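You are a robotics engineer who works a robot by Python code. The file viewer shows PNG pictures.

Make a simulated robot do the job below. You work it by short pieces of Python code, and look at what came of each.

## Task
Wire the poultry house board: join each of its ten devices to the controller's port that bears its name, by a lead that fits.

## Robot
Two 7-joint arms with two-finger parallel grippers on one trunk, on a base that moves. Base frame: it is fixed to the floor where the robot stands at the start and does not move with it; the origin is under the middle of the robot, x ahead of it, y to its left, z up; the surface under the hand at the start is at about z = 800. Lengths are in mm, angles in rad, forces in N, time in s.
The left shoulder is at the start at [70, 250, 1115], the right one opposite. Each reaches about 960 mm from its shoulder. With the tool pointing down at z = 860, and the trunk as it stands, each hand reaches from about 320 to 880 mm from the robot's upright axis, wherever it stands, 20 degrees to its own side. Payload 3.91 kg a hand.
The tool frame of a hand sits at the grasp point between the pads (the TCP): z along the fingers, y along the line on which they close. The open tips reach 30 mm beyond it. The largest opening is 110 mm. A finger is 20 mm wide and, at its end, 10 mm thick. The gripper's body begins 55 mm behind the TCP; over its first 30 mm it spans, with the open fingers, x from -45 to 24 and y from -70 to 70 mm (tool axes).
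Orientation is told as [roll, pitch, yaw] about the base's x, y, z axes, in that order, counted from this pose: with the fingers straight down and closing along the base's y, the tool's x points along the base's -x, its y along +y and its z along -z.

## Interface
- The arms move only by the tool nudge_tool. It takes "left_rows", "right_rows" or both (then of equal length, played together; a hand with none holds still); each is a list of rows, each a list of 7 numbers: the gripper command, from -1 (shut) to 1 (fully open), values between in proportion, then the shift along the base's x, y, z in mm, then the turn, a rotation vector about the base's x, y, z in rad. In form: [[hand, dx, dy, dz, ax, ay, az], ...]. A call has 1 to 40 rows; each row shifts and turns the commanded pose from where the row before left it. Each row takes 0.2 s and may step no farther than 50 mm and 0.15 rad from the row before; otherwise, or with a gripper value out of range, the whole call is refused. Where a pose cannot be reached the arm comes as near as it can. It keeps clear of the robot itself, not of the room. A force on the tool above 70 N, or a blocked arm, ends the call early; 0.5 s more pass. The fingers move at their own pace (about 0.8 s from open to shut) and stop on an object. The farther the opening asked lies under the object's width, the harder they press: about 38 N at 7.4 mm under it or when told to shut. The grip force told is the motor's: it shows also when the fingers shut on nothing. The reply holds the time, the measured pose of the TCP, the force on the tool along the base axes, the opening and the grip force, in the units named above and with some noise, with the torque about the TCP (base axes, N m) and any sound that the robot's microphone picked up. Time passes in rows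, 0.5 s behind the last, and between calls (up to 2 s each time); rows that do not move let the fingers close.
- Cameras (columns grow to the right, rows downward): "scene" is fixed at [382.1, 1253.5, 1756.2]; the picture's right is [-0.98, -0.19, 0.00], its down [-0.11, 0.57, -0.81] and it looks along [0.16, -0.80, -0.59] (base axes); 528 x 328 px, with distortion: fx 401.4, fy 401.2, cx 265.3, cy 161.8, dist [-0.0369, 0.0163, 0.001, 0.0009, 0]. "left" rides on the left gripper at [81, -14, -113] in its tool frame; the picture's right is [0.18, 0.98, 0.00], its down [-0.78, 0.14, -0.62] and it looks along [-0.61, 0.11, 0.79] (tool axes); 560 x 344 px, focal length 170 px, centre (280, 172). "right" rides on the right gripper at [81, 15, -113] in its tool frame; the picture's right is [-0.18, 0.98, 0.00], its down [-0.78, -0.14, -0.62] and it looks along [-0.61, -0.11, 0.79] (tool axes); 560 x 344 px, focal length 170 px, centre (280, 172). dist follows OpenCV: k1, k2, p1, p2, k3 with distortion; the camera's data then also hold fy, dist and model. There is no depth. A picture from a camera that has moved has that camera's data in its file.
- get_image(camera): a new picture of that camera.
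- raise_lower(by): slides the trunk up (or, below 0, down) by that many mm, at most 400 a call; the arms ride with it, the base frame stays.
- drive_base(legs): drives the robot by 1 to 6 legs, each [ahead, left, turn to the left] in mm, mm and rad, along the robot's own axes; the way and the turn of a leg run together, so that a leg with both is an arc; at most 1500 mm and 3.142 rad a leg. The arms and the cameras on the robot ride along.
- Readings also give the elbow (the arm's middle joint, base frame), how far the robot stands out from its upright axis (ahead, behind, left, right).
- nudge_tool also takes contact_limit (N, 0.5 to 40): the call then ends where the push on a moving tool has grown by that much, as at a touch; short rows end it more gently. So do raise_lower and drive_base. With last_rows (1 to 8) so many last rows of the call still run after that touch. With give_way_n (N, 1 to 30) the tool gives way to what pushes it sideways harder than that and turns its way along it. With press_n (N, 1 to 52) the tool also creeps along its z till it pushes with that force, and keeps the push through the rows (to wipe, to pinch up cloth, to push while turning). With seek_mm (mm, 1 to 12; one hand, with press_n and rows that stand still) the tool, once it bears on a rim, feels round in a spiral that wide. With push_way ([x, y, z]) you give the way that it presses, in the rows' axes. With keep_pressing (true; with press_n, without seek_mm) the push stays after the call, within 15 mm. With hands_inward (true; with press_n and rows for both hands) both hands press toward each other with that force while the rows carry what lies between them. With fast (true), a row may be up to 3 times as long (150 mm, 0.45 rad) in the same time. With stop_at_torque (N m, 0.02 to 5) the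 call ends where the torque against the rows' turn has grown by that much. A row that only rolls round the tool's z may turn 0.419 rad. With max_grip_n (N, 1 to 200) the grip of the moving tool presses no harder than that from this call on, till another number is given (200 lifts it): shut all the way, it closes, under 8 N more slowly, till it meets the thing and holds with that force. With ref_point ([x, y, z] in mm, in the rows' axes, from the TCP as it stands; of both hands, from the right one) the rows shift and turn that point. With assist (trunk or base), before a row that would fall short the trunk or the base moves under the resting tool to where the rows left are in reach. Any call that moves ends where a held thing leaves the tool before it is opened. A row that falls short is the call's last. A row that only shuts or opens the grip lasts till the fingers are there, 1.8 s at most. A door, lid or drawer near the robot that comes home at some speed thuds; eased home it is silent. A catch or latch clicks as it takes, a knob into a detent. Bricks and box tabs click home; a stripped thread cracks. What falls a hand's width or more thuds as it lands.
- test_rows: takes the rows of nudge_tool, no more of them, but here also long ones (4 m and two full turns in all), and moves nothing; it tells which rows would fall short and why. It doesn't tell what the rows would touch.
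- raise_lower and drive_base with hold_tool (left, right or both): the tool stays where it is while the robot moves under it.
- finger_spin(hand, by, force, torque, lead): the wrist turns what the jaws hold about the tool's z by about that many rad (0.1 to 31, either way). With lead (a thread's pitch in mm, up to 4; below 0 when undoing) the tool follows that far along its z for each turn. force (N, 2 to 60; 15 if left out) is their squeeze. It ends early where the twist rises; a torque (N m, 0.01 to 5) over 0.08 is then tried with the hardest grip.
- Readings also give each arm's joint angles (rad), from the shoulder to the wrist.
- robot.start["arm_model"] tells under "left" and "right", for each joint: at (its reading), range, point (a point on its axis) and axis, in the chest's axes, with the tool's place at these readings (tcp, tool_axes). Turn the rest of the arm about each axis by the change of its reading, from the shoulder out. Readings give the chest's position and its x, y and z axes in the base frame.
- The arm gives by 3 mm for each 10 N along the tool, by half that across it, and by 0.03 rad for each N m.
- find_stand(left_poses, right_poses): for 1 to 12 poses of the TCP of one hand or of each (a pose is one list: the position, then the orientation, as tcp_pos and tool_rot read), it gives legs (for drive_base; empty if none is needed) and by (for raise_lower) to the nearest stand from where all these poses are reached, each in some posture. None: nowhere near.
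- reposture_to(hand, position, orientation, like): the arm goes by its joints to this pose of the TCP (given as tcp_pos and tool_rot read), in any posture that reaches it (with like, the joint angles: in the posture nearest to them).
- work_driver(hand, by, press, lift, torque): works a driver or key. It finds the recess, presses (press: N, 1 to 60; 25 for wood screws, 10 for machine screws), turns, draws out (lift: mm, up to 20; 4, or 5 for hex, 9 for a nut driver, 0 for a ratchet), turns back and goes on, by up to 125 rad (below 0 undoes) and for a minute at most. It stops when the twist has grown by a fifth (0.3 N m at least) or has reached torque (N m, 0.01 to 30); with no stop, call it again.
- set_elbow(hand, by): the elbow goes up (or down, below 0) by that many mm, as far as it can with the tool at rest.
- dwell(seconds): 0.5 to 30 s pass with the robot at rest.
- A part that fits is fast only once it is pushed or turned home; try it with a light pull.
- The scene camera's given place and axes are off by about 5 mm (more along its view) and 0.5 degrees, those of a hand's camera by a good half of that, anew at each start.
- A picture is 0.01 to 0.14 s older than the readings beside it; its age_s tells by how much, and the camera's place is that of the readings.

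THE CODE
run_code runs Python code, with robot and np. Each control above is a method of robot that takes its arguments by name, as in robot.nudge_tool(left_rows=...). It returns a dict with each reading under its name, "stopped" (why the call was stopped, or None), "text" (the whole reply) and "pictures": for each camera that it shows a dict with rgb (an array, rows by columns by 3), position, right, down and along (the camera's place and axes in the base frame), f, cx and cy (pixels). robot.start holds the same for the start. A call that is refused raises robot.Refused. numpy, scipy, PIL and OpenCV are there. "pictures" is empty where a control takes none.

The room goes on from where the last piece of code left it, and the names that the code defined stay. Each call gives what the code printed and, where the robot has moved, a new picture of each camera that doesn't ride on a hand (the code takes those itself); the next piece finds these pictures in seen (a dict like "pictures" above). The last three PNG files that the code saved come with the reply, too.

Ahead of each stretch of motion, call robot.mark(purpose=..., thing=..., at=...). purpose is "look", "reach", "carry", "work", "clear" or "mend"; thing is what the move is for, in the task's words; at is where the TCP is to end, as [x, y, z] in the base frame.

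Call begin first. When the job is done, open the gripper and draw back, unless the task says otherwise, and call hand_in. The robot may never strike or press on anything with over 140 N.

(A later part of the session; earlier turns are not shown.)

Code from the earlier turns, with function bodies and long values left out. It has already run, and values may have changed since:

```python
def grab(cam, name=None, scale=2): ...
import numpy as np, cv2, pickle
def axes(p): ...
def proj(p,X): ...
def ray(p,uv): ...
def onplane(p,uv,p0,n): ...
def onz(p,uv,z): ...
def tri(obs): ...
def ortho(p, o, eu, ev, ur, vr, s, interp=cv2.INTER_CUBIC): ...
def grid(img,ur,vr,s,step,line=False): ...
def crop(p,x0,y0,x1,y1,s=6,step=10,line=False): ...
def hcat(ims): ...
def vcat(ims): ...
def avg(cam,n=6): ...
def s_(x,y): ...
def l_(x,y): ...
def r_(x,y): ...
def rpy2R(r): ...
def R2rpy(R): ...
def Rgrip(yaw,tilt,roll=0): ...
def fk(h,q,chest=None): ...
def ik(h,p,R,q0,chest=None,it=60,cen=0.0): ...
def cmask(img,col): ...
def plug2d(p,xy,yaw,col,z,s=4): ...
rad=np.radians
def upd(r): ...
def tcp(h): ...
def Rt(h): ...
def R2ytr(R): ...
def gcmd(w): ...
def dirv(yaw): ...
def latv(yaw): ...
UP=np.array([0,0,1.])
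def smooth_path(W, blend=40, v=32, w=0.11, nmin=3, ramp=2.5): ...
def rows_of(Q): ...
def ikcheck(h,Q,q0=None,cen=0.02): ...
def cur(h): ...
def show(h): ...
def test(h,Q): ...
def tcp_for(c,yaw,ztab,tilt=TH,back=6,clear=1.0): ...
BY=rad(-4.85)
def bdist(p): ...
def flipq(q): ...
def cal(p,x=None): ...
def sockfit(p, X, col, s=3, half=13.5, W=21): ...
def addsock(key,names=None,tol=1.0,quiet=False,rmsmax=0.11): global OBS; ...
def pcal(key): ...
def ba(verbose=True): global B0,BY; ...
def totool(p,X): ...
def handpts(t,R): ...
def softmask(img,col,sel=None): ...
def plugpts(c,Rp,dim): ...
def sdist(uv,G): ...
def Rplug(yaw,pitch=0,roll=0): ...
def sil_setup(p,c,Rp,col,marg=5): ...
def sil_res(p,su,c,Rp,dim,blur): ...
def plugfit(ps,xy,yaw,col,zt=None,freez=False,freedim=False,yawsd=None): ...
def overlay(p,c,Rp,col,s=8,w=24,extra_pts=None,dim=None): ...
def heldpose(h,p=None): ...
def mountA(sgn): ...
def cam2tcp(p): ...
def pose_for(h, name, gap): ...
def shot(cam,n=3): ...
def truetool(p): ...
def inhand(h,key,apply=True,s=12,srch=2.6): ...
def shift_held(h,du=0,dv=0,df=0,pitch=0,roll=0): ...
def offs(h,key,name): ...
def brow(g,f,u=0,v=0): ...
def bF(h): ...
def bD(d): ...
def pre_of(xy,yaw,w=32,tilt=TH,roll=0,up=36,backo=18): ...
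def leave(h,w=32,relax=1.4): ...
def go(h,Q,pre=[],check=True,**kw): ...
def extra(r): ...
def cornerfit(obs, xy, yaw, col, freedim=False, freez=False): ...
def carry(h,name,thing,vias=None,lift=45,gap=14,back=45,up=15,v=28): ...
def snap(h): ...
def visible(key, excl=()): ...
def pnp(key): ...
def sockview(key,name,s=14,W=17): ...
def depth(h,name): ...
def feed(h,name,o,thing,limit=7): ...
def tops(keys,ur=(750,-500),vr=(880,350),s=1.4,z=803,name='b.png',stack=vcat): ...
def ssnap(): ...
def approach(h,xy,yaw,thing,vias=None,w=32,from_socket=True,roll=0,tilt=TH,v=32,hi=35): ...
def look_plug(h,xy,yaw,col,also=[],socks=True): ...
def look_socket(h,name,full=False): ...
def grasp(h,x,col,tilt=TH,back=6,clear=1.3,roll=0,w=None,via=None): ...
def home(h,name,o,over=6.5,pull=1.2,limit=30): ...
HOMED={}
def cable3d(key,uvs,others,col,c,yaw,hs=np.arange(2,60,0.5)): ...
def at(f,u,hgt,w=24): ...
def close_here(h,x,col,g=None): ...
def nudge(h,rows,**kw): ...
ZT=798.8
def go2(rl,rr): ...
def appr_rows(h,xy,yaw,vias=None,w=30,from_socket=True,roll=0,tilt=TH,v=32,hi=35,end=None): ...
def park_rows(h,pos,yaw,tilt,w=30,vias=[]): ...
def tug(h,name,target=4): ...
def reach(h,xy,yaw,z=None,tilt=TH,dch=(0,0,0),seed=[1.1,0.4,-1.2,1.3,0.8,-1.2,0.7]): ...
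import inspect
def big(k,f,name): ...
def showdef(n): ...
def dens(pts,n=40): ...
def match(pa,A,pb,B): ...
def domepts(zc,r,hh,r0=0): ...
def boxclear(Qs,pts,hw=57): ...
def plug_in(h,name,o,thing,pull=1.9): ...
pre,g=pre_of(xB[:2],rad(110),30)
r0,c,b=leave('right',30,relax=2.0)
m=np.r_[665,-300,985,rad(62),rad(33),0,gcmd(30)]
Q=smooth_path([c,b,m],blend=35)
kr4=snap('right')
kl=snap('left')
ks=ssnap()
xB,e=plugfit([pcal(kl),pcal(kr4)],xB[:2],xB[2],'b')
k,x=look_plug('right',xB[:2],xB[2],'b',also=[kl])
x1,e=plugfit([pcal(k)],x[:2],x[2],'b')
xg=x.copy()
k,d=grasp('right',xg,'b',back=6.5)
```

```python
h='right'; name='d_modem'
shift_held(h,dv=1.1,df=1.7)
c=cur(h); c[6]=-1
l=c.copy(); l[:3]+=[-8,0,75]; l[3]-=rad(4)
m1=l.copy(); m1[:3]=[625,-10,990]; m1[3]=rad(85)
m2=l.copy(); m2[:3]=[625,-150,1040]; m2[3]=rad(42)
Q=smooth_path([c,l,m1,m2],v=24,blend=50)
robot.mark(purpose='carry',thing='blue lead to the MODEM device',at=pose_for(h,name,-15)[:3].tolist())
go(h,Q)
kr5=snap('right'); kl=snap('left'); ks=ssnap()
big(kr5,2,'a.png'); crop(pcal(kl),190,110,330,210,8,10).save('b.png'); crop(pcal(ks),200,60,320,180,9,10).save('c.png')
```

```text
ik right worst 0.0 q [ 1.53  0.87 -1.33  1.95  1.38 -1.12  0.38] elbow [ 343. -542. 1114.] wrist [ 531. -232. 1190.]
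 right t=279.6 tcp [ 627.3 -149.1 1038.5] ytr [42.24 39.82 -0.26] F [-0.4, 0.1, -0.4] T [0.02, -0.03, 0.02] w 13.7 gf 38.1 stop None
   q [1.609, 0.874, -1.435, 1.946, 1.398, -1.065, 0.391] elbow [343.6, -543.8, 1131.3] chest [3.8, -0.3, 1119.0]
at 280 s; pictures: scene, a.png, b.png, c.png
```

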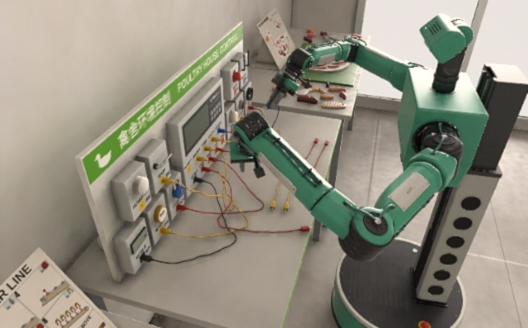

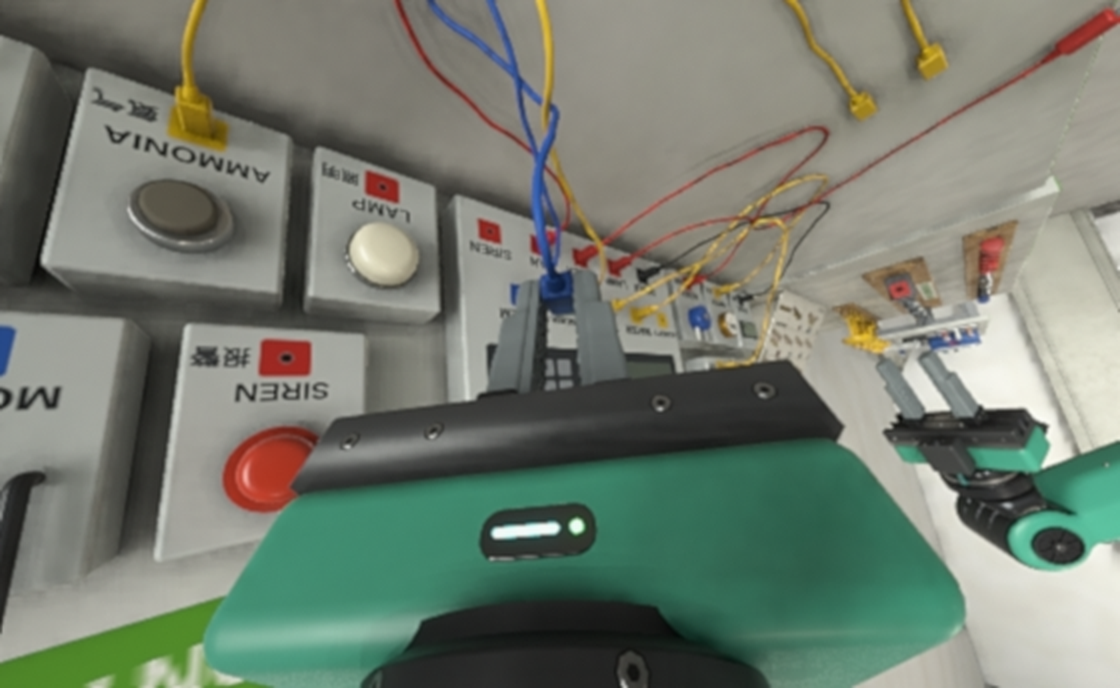

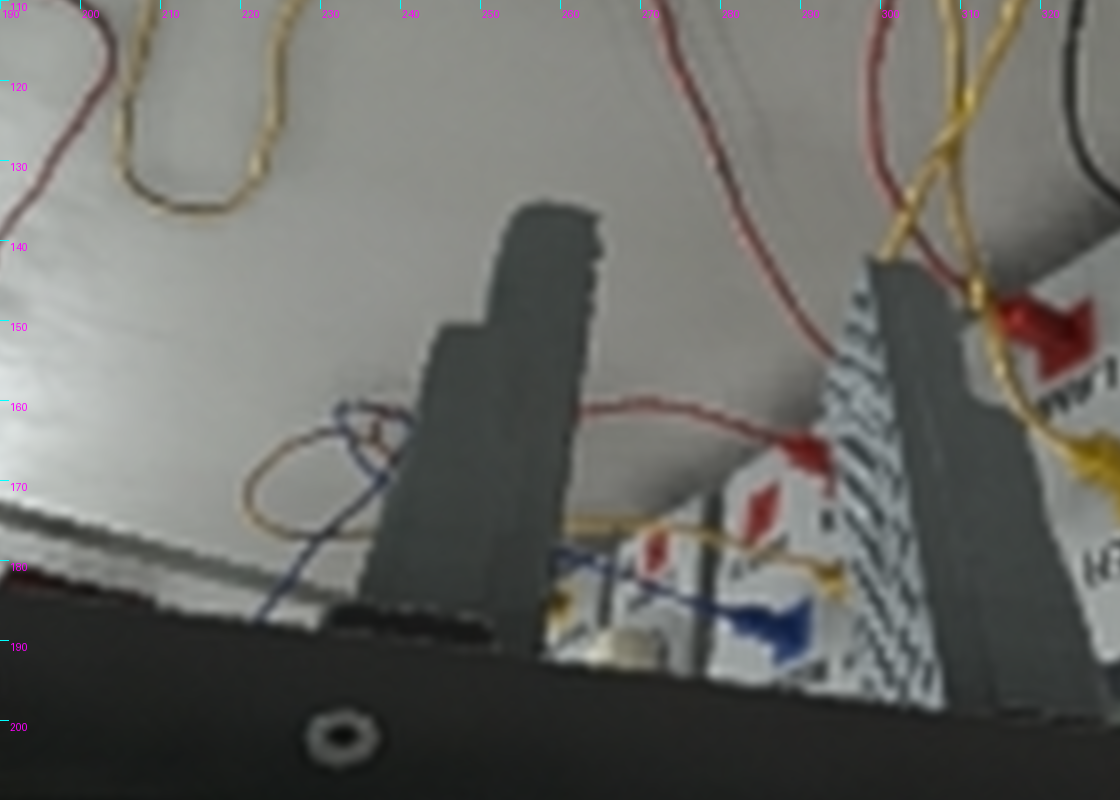

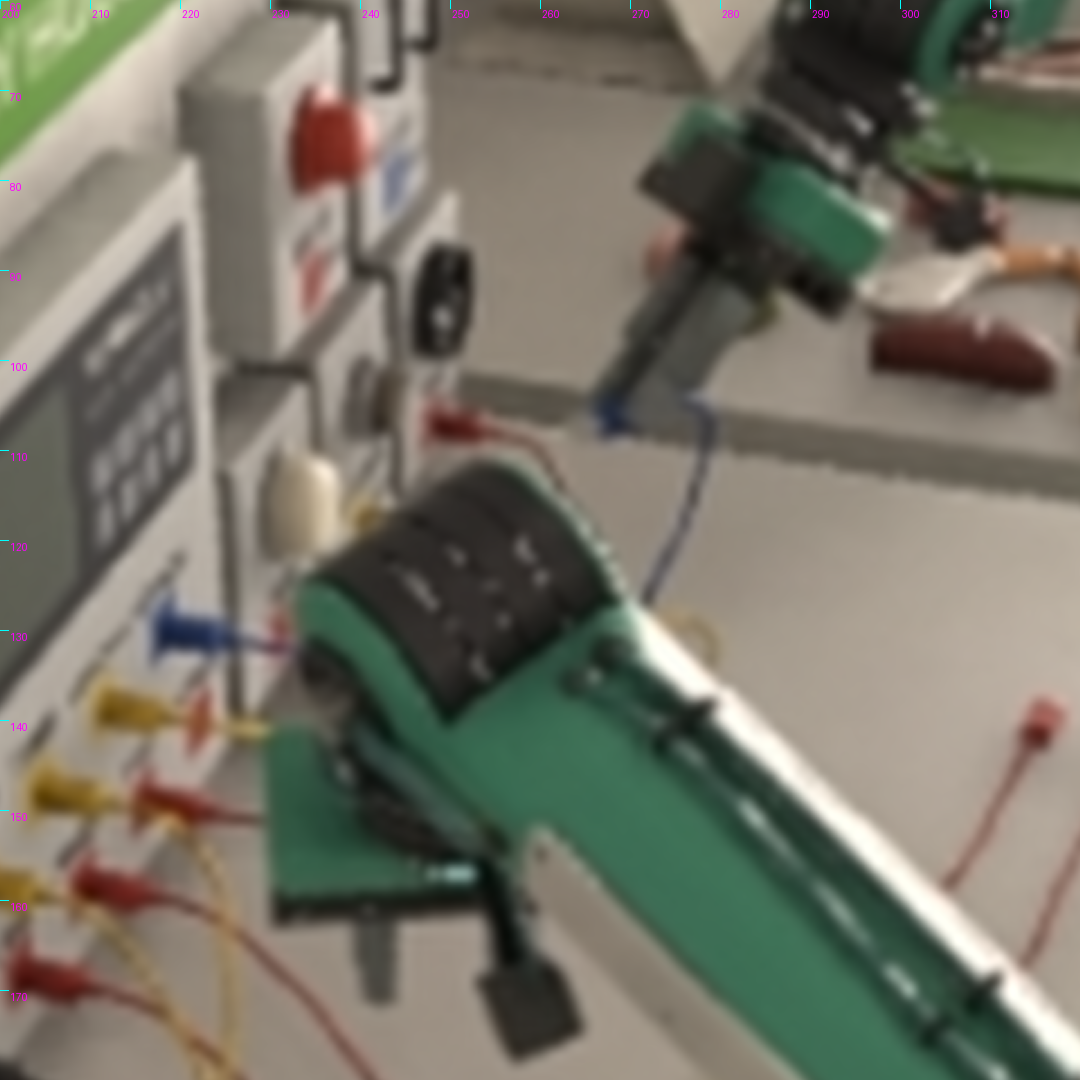

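```python
c=cur(h); c[6]=-1
m1=c.copy(); m1[:3]=[585,-240,1035]; m1[3]=rad(20)
m2=c.copy(); m2[:3]=[620,-330,1035]; m2[3]=rad(3)
Q=smooth_path([c,m1,m2],v=18,blend=50)
go(h,Q)
kr5=snap('right'); kl=snap('left'); ks=ssnap()
big(kr5,2,'a.png'); crop(pcal(kl),190,110,330,210,8,10).save('b.png'); crop(pcal(ks),200,60,320,180,9,10).save('c.png')
```

```text
ik right worst 0.0 q [ 1.59  1.15 -1.42  2.04  1.13 -1.26  0.88] elbow [ 250. -608. 1127.] wrist [ 494. -336. 1185.]
 right t=282.8 tcp [ 618.8 -332.  1035.3] ytr [ 3.   40.16 -0.04] F [0.1, 1.1, -0.4] T [0.01, -0.01, 0.02] w 13.7 gf 38.3 stop None
   q [1.639, 1.166, -1.477, 2.046, 1.134, -1.23, 0.894] elbow [247.5, -609.5, 1133.5] chest [3.5, -0.8, 1119.5]
at 283 s; pictures: scene, a.png, b.png, c.png
```

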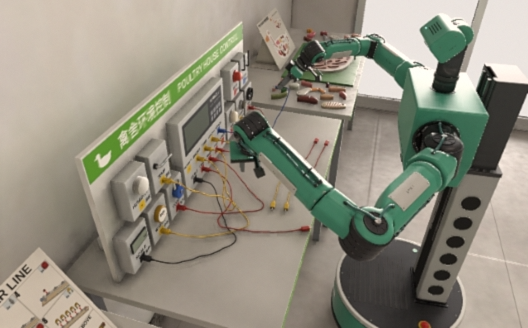

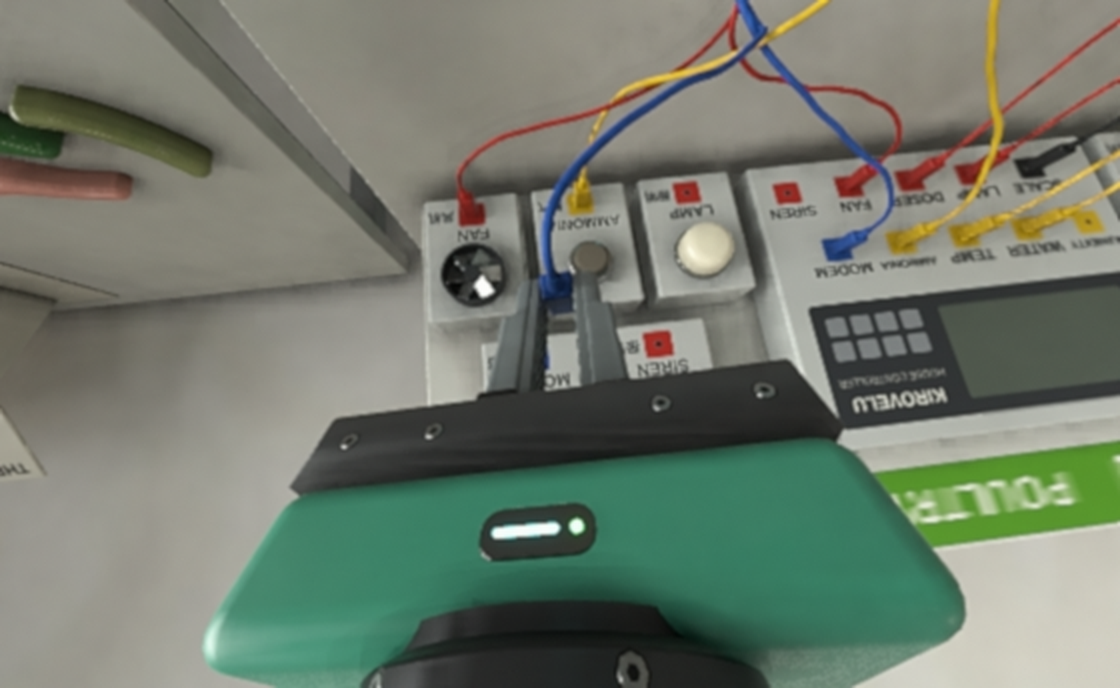

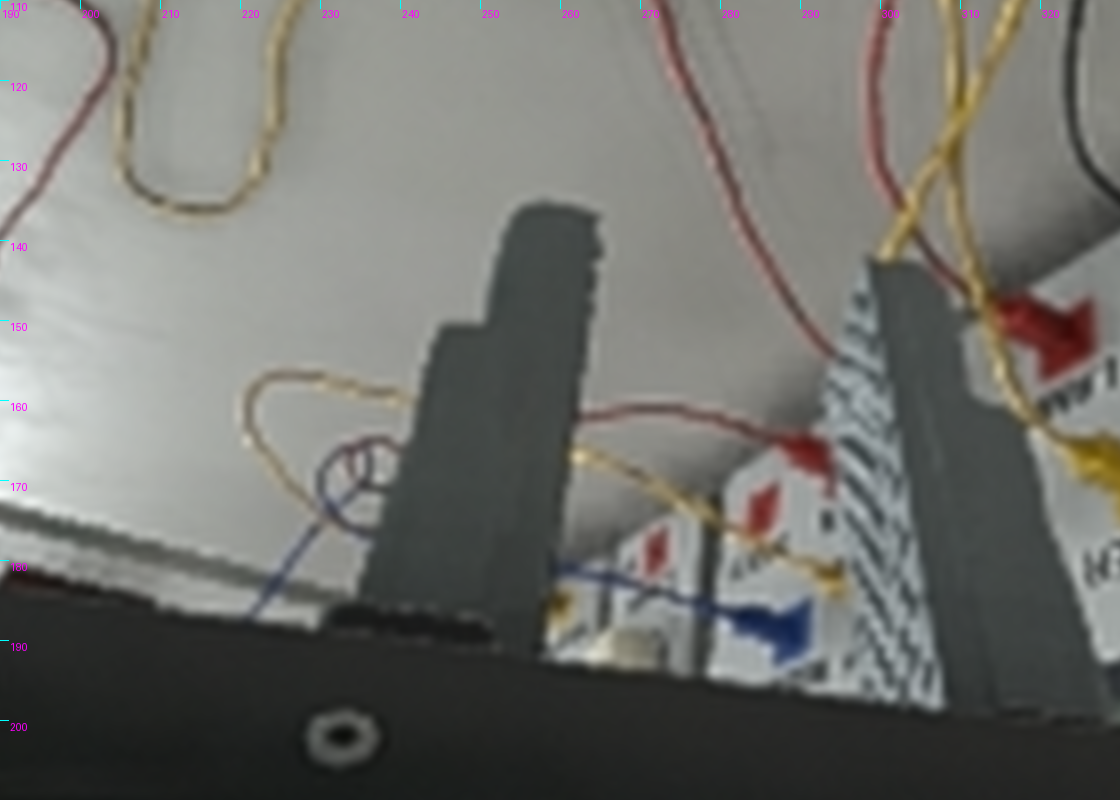

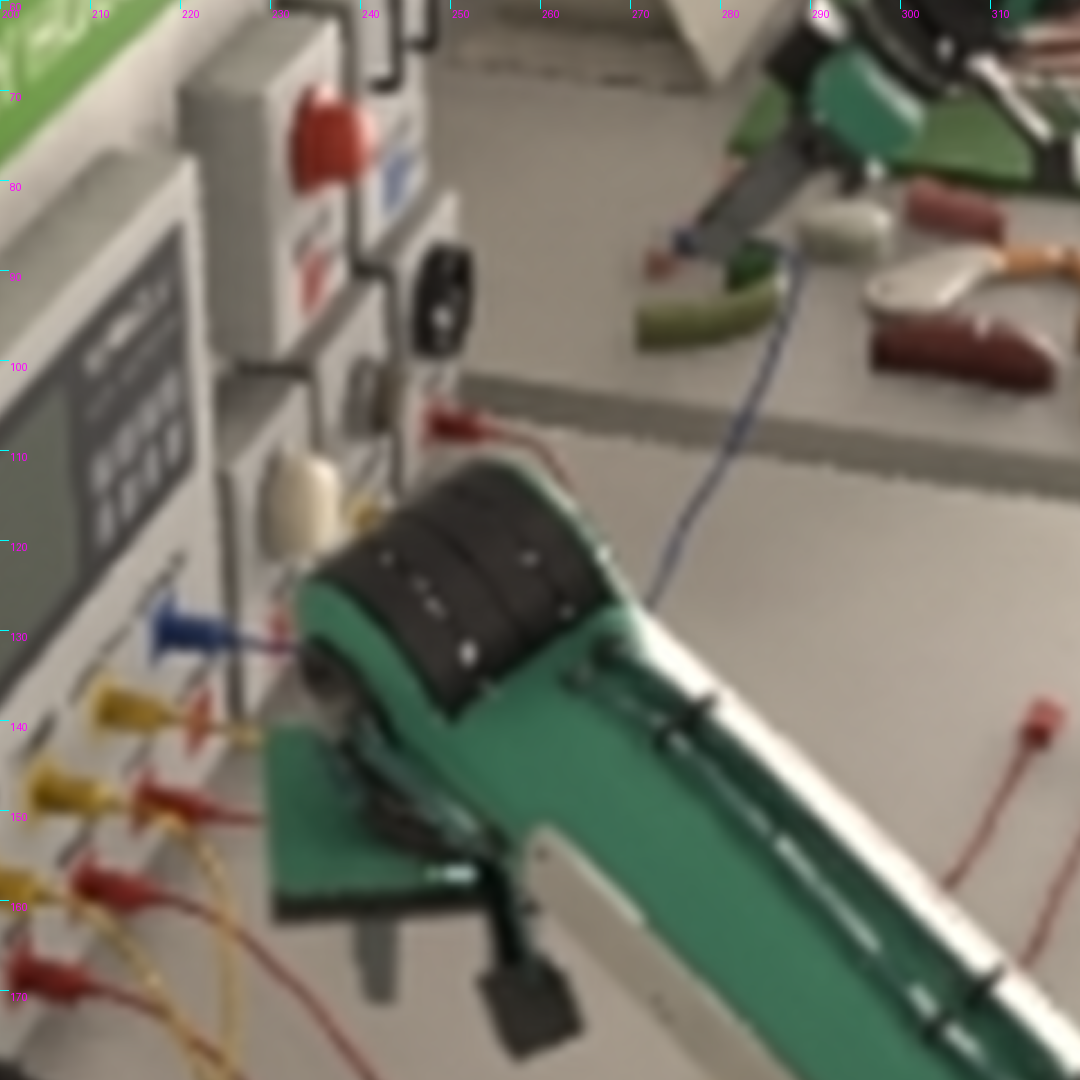

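```python
pi_=pose_for(h,name,14); c=cur(h); c[6]=-1
a=pi_.copy(); a[:3]+=-dirv(BY)*45+UP*3
Q=smooth_path([c,a,pi_],v=20,blend=35)
go(h,Q)
k,d,o=look_socket(h,name); print(d,o)
```

```text
ik right worst 0.0 q [ 1.61  0.96 -1.46  1.63  1.11 -1.21  0.82] elbow [ 315. -567. 1132.] wrist [ 614. -354. 1185.]
 right t=284.9 tcp [ 739.3 -361.6 1036.8] ytr [-4.83 39.59 -0.09] F [0.1, -0.6, -0.5] T [0.03, -0.04, 0.0] w 13.7 gf 37.9 stop None
   q [1.611, 0.958, -1.464, 1.634, 1.108, -1.213, 0.822] elbow [318.6, -565.7, 1132.5] chest [4.7, 0.5, 1123.5]
  pose fix [-0.25 -0.11 -0.07] [-0.04  0.01  0.  ] res px [0.02 0.02]
  in hand: front-top -0.06 rear-top 1.21 rear-bottom 0.33
  to go: ahead 15.79 left -1.09 up -1.17 | plug yaw off 0.06 pitch -0.50 roll -0.13
   r60
[np.float64(-0.06129204588764203), np.float64(1.214925404072335), np.float64(0.3251998070145213)] [15.79 -1.09 -1.17]
at 286 s; pictures: scene, a.png
```

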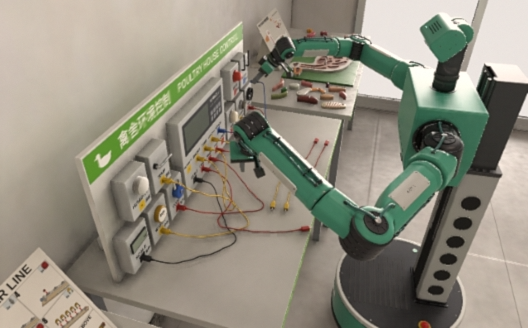

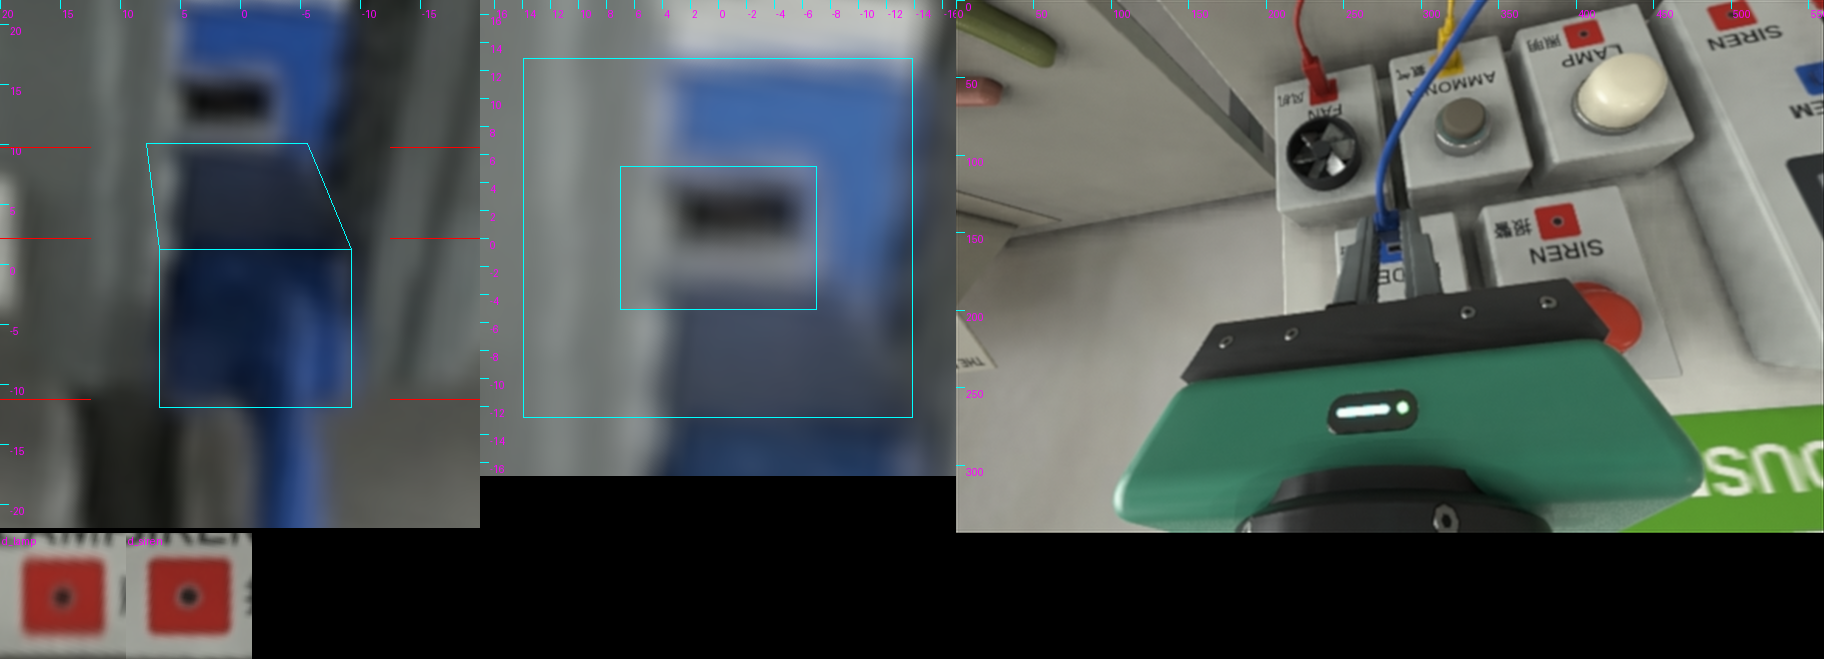

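```python
k,o=plug_in('right','d_modem',o+np.array([0,0.1,-0.1]),'blue lead into the MODEM device',pull=1.5); print(HOMED.get('d_modem'))
if HOMED.get('d_modem',(0,0))[0] and HOMED['d_modem'][1]<1.5: tug('right','d_modem')
kl=snap('left'); kr6=snap('right'); big(kr6,2,'a.png'); big(kl,3,'b.png')
```

```text
>> stopped in row 15 (right hand): the force on the tool changed by as much as was asked; the commanded pose now lies on the row's line, as far along as the tool got
  moved [26.25 -1.74 -2.  ] F [-0.22  0.18 -0.3 ] w 13.7
   r61 1 sockets  to go: ahead -10.19 left 0.09 up 0.95 | plug yaw off -0.00 pitch -0.78 roll -0.20
   >> heard: snap
  moved [ 3.89  0.34 -2.1 ] F [2.83 0.95 2.6 ] w 13.7
   r62 1 sockets  to go: ahead -15.39 left 0.00 up 0.91 | plug yaw off 0.10 pitch -0.13 roll -0.04
(True, np.float64(2.828898251313026))
at 292 s; pictures: scene, a.png, b.png
```

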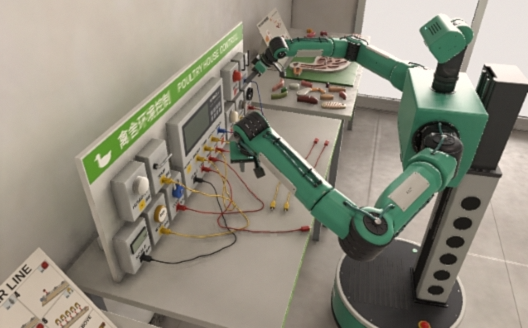

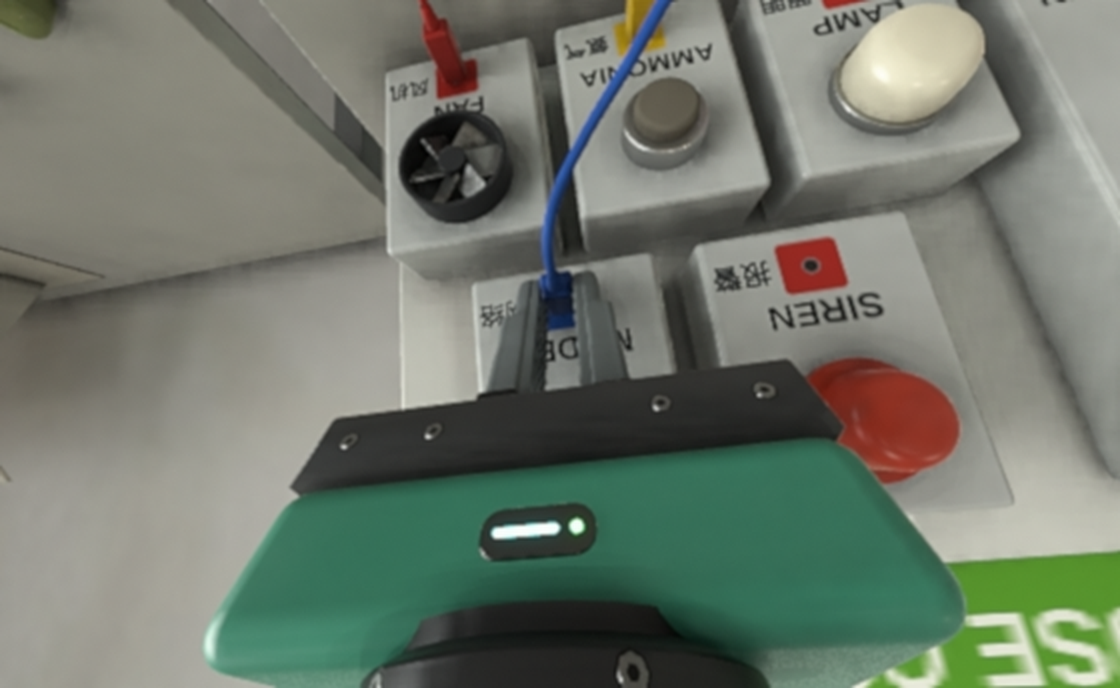

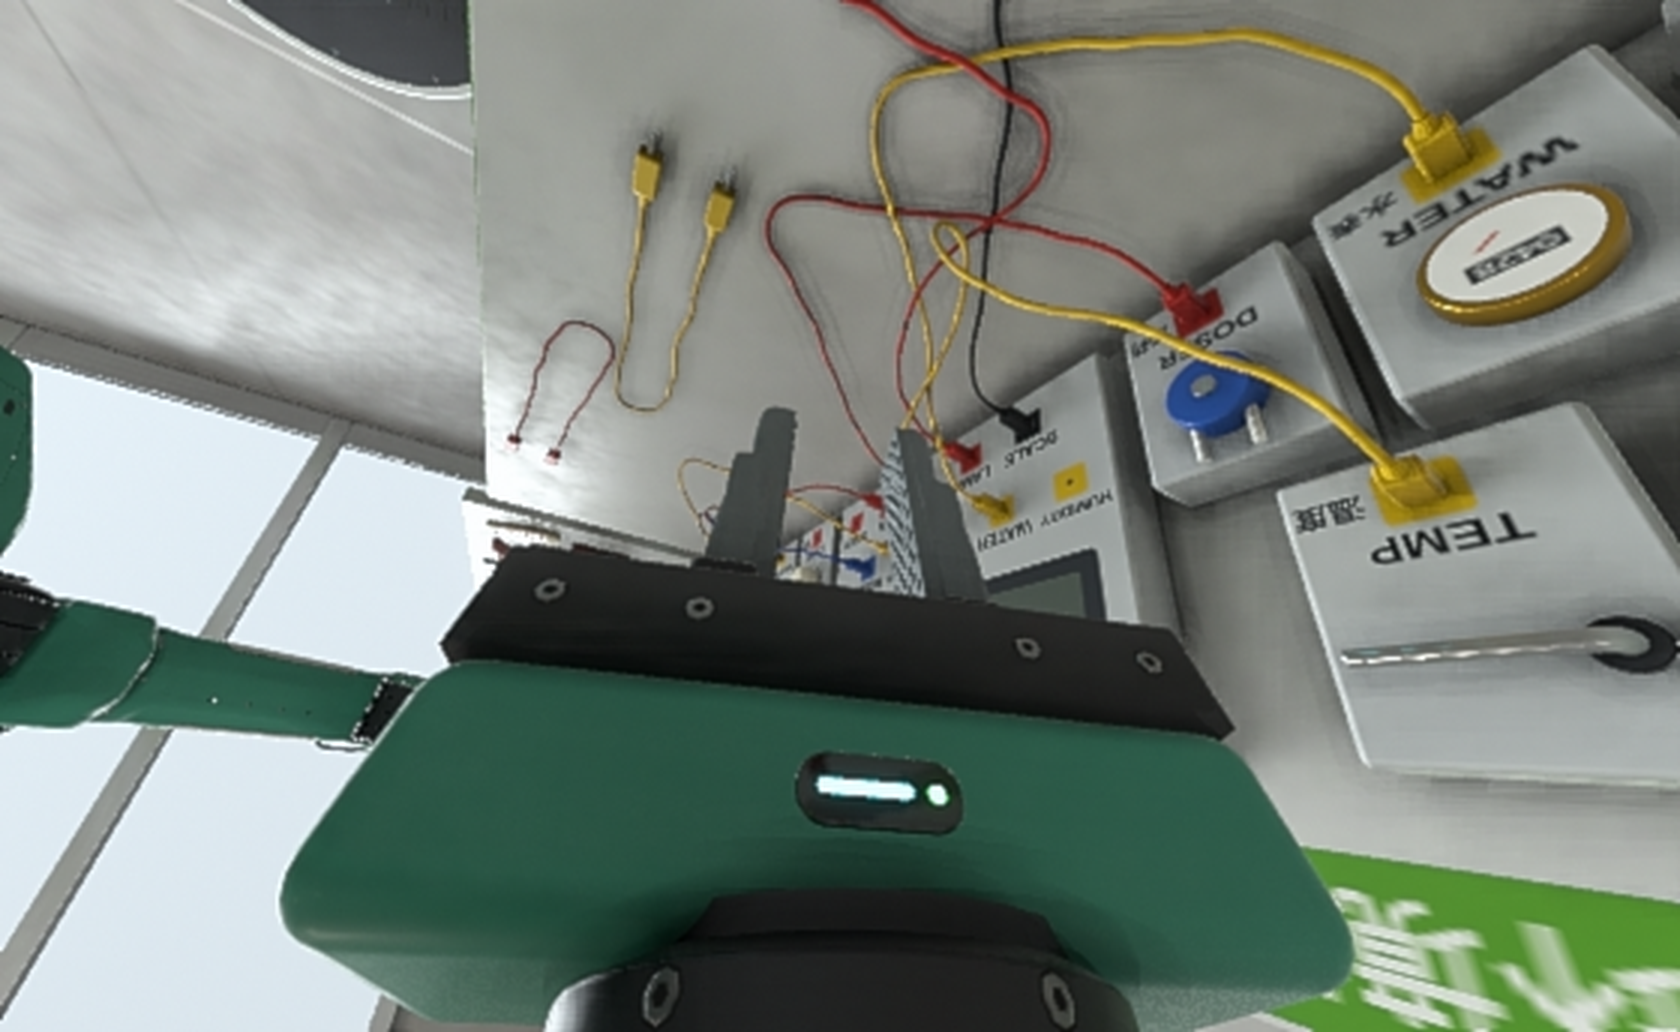

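```python
crop(pcal(kl),275,5,365,160,8,10).save('a.png'); crop(pcal(kl),295,60,345,110,20,5).save('b.png')
ks=ssnap(); crop(pcal(ks),190,150,320,245,10,10).save('c.png')
```

```text
at 292 s; pictures: a.png, b.png, c.png
```

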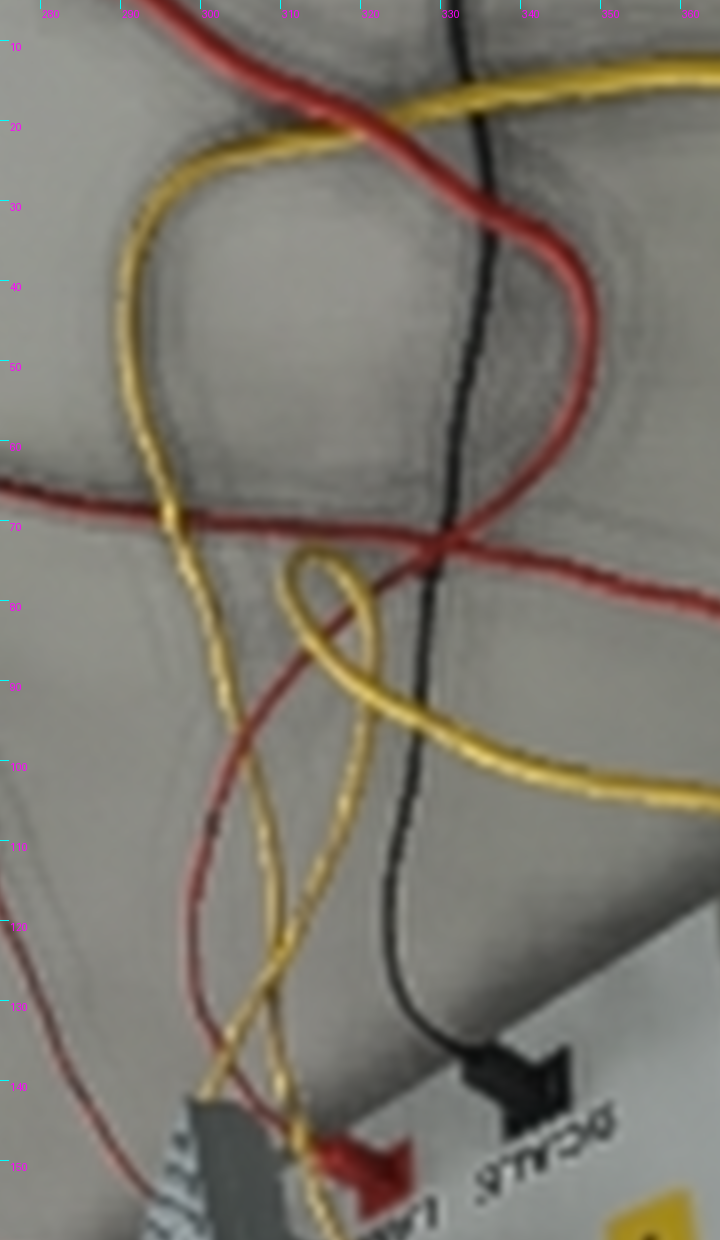

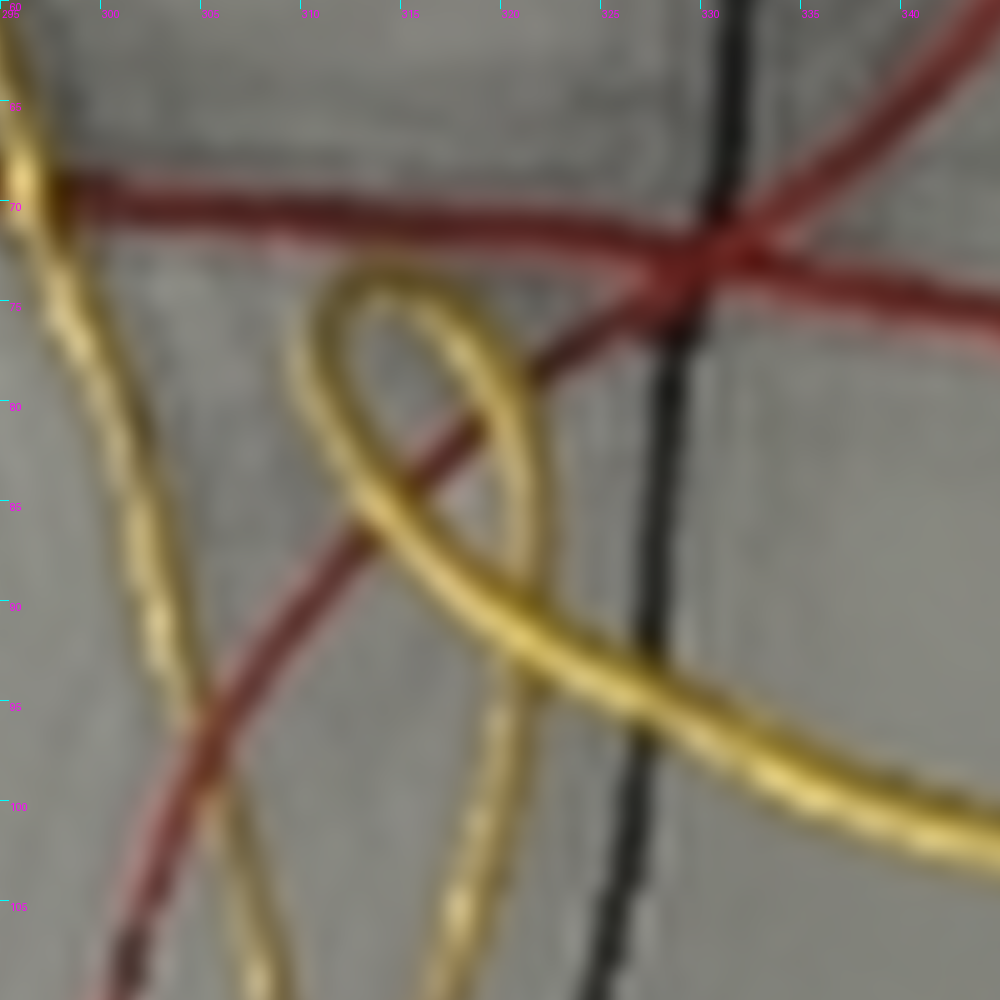

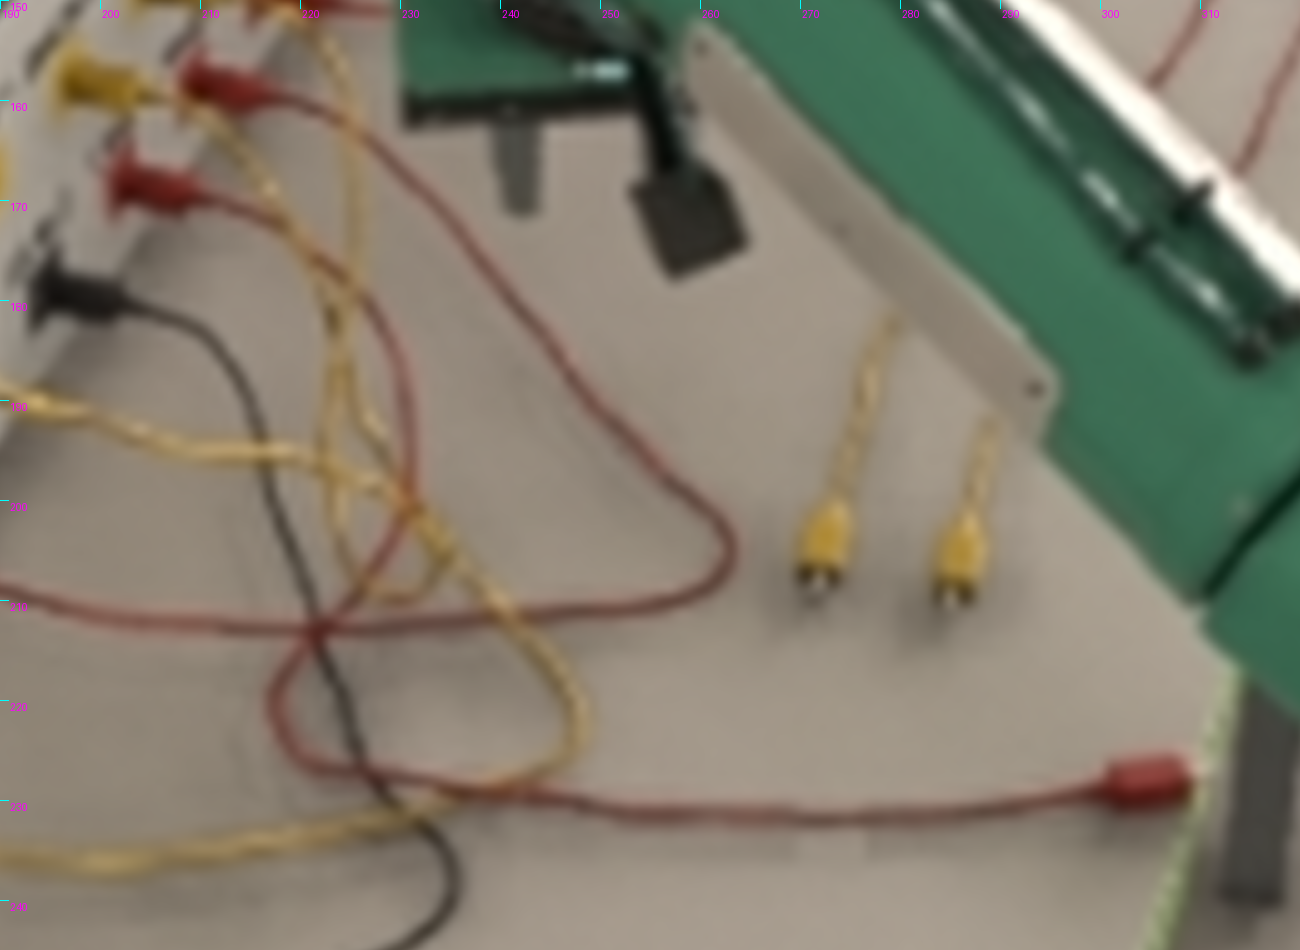

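```python
x2,e=plugfit([pcal(ks)],(432,298),rad(-157),'r'); print('R2b',x2[:2],np.degrees(x2[2]),e)
rr=park_rows('right',[610,-500,1075],rad(38),rad(30),vias=[(0.35,(680,-410,1095))])
rl,g=appr_rows('left',x2[:2],rad(-155),from_socket=False,vias=[(0.5,(505,325,1000))])
print(len(rl),len(rr))
robot.mark(purpose='reach',thing='free plug of the red LAMP lead',at=g.tolist())
go2(rl,rr)
k,x=look_plug('left',x2[:2],x2[2],'r',socks=False)
kr7=snap('right'); big(kr7,3,'b.png')
```

```text
R2b [433.2  296.47] -155.43649056886215 0.07300428554327142
 ik right worst 0.0 q [ 1.64  1.32 -1.33  1.59  1.79 -1.39 -0.38] elbow [ 186. -633. 1132.] wrist [ 531. -559. 1244.]
 ik left worst 0.0 q [ 1.19  1.04 -1.34  1.75  2.01 -1.8  -1.96] elbow [ 276.  584. 1042.] wrist [ 572.  363. 1015.]
16 13
 left t=296.2 tcp [463.9 311.2 865.6] ytr [-154.99   40.05    0.  ] F [0.3, 0.2, -0.3] T [0.0, 0.0, -0.01] w 29.7 gf 0.0 stop None
   q [1.11, 1.026, -1.237, 1.747, 1.972, -1.831, -1.941] elbow [273.9, 581.5, 1026.2] chest [3.5, -0.9, 1119.5]
 right t=296.2 tcp [ 609.2 -499.4 1077.6] ytr [37.73 29.91  0.15] F [1.0, 0.2, 0.2] T [-0.01, -0.02, -0.01] w 29.7 gf 0.1 stop None
   q [1.656, 1.328, -1.353, 1.595, 1.794, -1.384, -0.375] elbow [183.8, -633.6, 1134.5] chest [3.5, -0.9, 1119.5]
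  no sockets seen
   l67 plug [425.81 292.36] yaw -155.1 rms 0.15
at 296 s; pictures: scene, a.png, b.png
```

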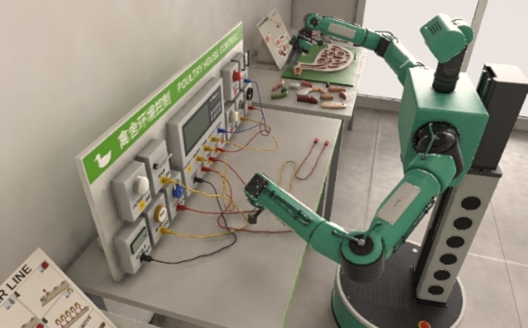

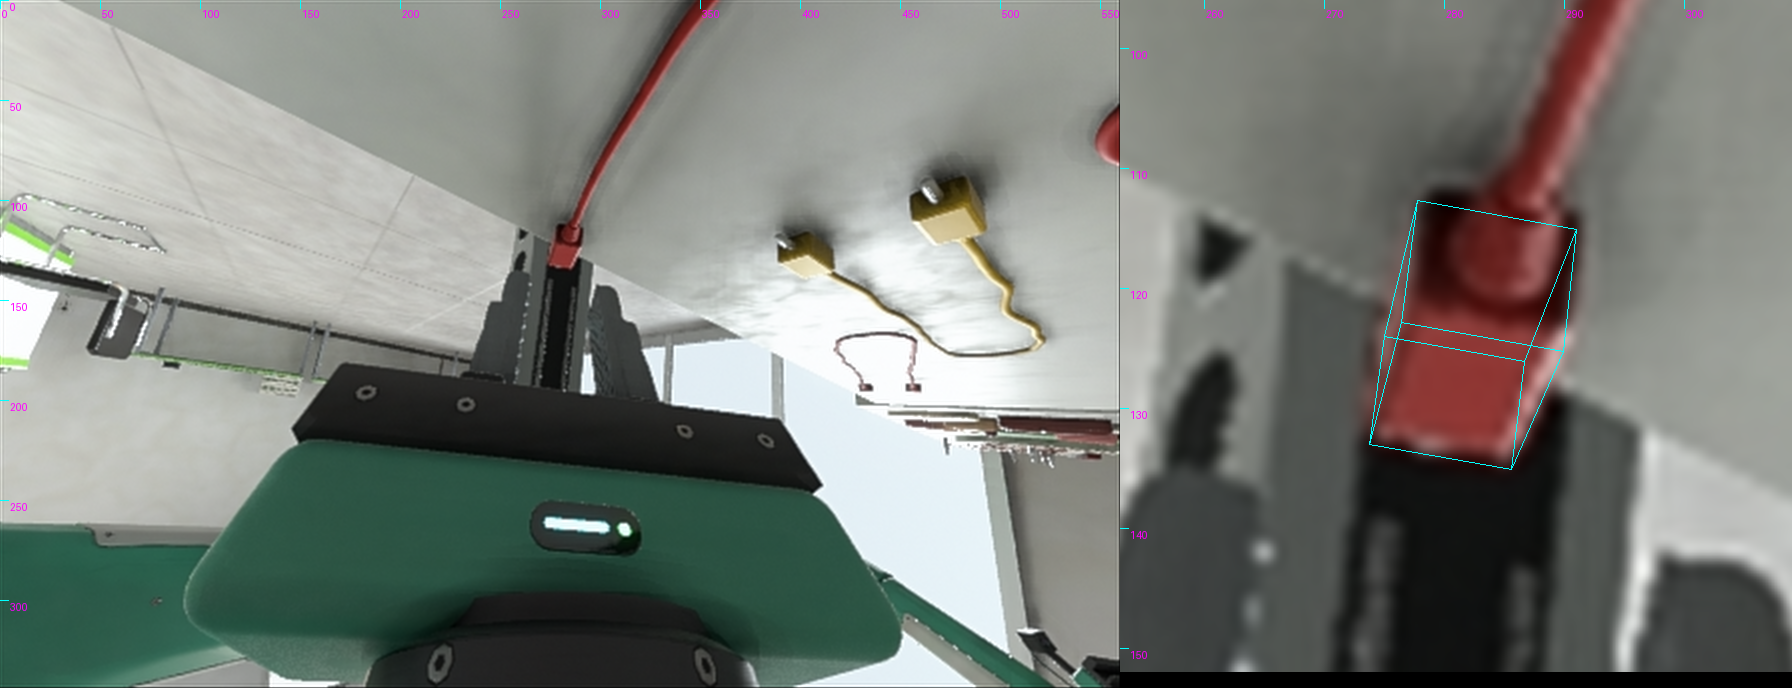

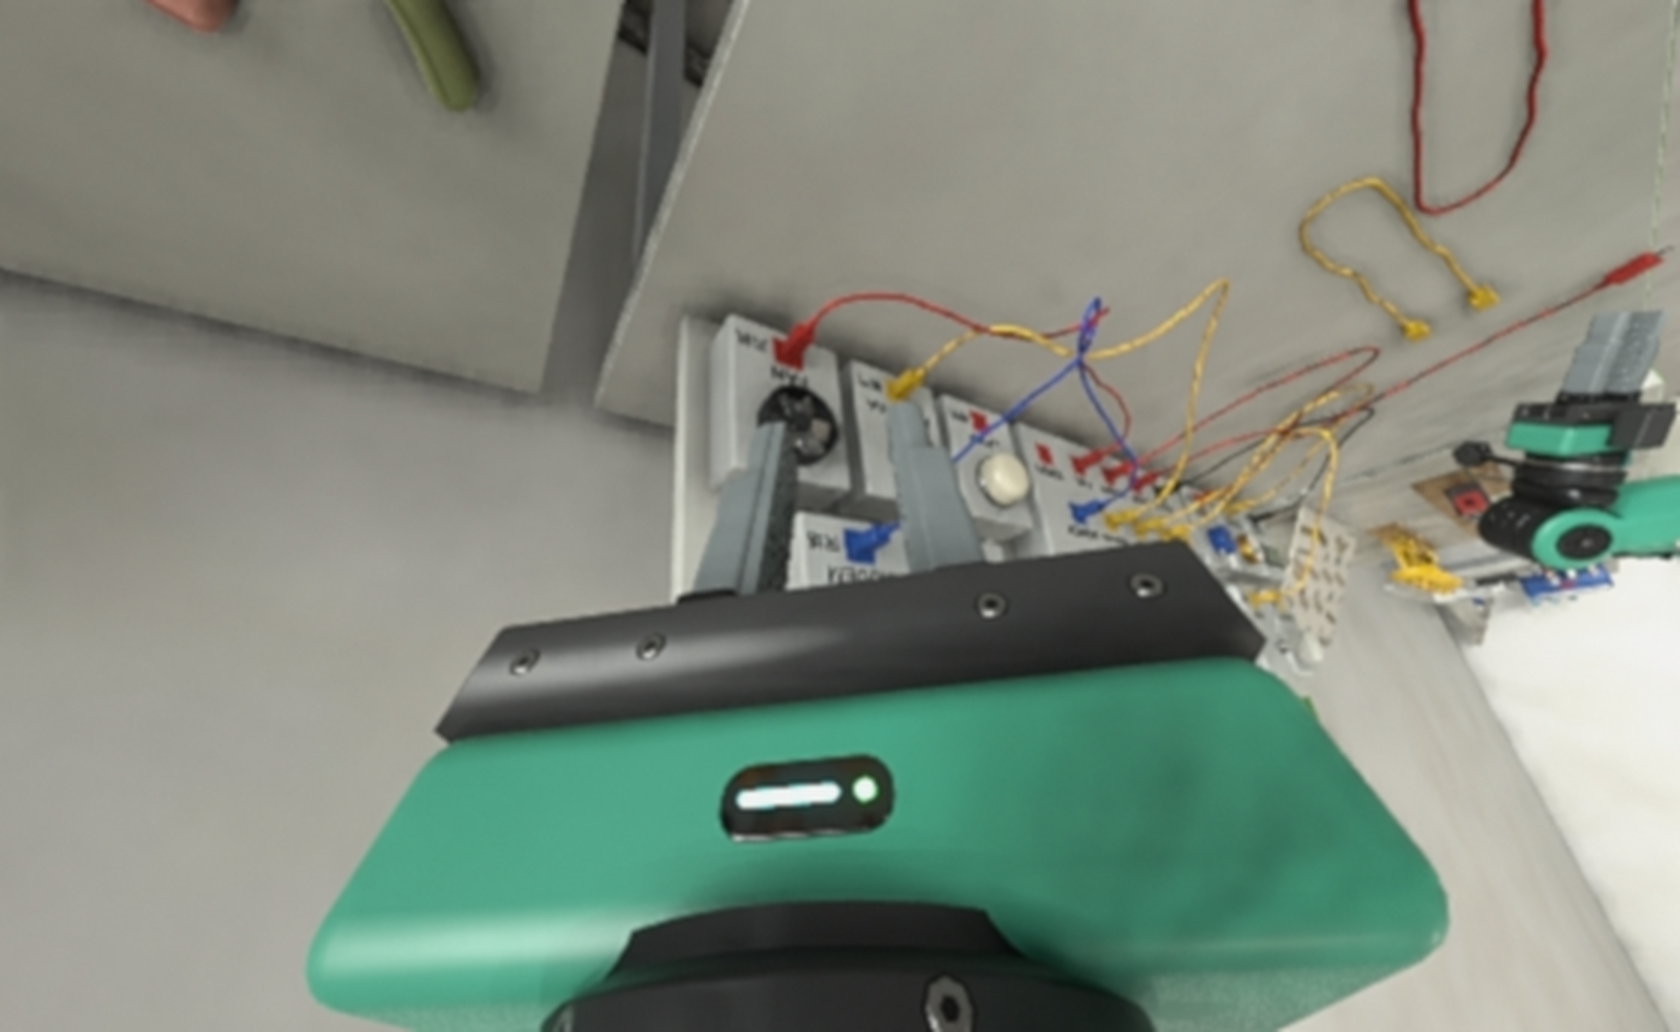

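```python
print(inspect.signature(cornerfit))
for key in (kr5,kr7,kr4):
    try:
        xx,e=plugfit([pcal(key)],(430,295),rad(-155),'r',yawsd=0.02); print(key,xx[:2],np.degrees(xx[2]),e)
    except Exception as ex: print(key,ex)
for xy in ((559,202.5),(511,201.5)):
    for key in (k,kl,ks):
        xx,e=plugfit([pcal(key)],xy,rad(90),'y'); print('Y4',key,xx[:2],np.degrees(xx[2]),e)
xx,e=plugfit([pcal(k),pcal(ks)],(429,294),rad(-155),'r',freez=True); print(xx[:4],e)
hcat([overlay(pcal(key),np.r_[xy,ZT+6],Rplug(rad(-155)),'r',s=12,w=16) for key in (k,ks) for xy in ((433.2,296.5),(428,293.5))]).save('a.png')
crop(pcal(k),262,100,302,140,20,5).save('b.png')
```

```text
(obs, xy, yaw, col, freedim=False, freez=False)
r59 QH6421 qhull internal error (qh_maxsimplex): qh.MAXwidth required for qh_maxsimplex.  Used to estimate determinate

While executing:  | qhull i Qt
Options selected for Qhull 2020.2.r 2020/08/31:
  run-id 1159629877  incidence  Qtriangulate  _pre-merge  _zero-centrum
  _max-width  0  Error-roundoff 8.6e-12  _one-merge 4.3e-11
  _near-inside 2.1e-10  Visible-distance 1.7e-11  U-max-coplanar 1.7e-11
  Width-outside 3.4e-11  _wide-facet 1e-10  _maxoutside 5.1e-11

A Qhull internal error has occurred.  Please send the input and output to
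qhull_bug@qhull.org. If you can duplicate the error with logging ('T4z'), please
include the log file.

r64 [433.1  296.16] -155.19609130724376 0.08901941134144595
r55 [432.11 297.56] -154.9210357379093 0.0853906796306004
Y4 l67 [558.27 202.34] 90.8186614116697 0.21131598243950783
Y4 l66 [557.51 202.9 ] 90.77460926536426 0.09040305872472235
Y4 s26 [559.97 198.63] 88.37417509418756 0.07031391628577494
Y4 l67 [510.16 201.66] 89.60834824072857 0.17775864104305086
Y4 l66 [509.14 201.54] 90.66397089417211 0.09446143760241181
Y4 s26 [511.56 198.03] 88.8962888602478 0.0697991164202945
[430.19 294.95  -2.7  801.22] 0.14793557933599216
at 296 s; pictures: a.png, b.png
```

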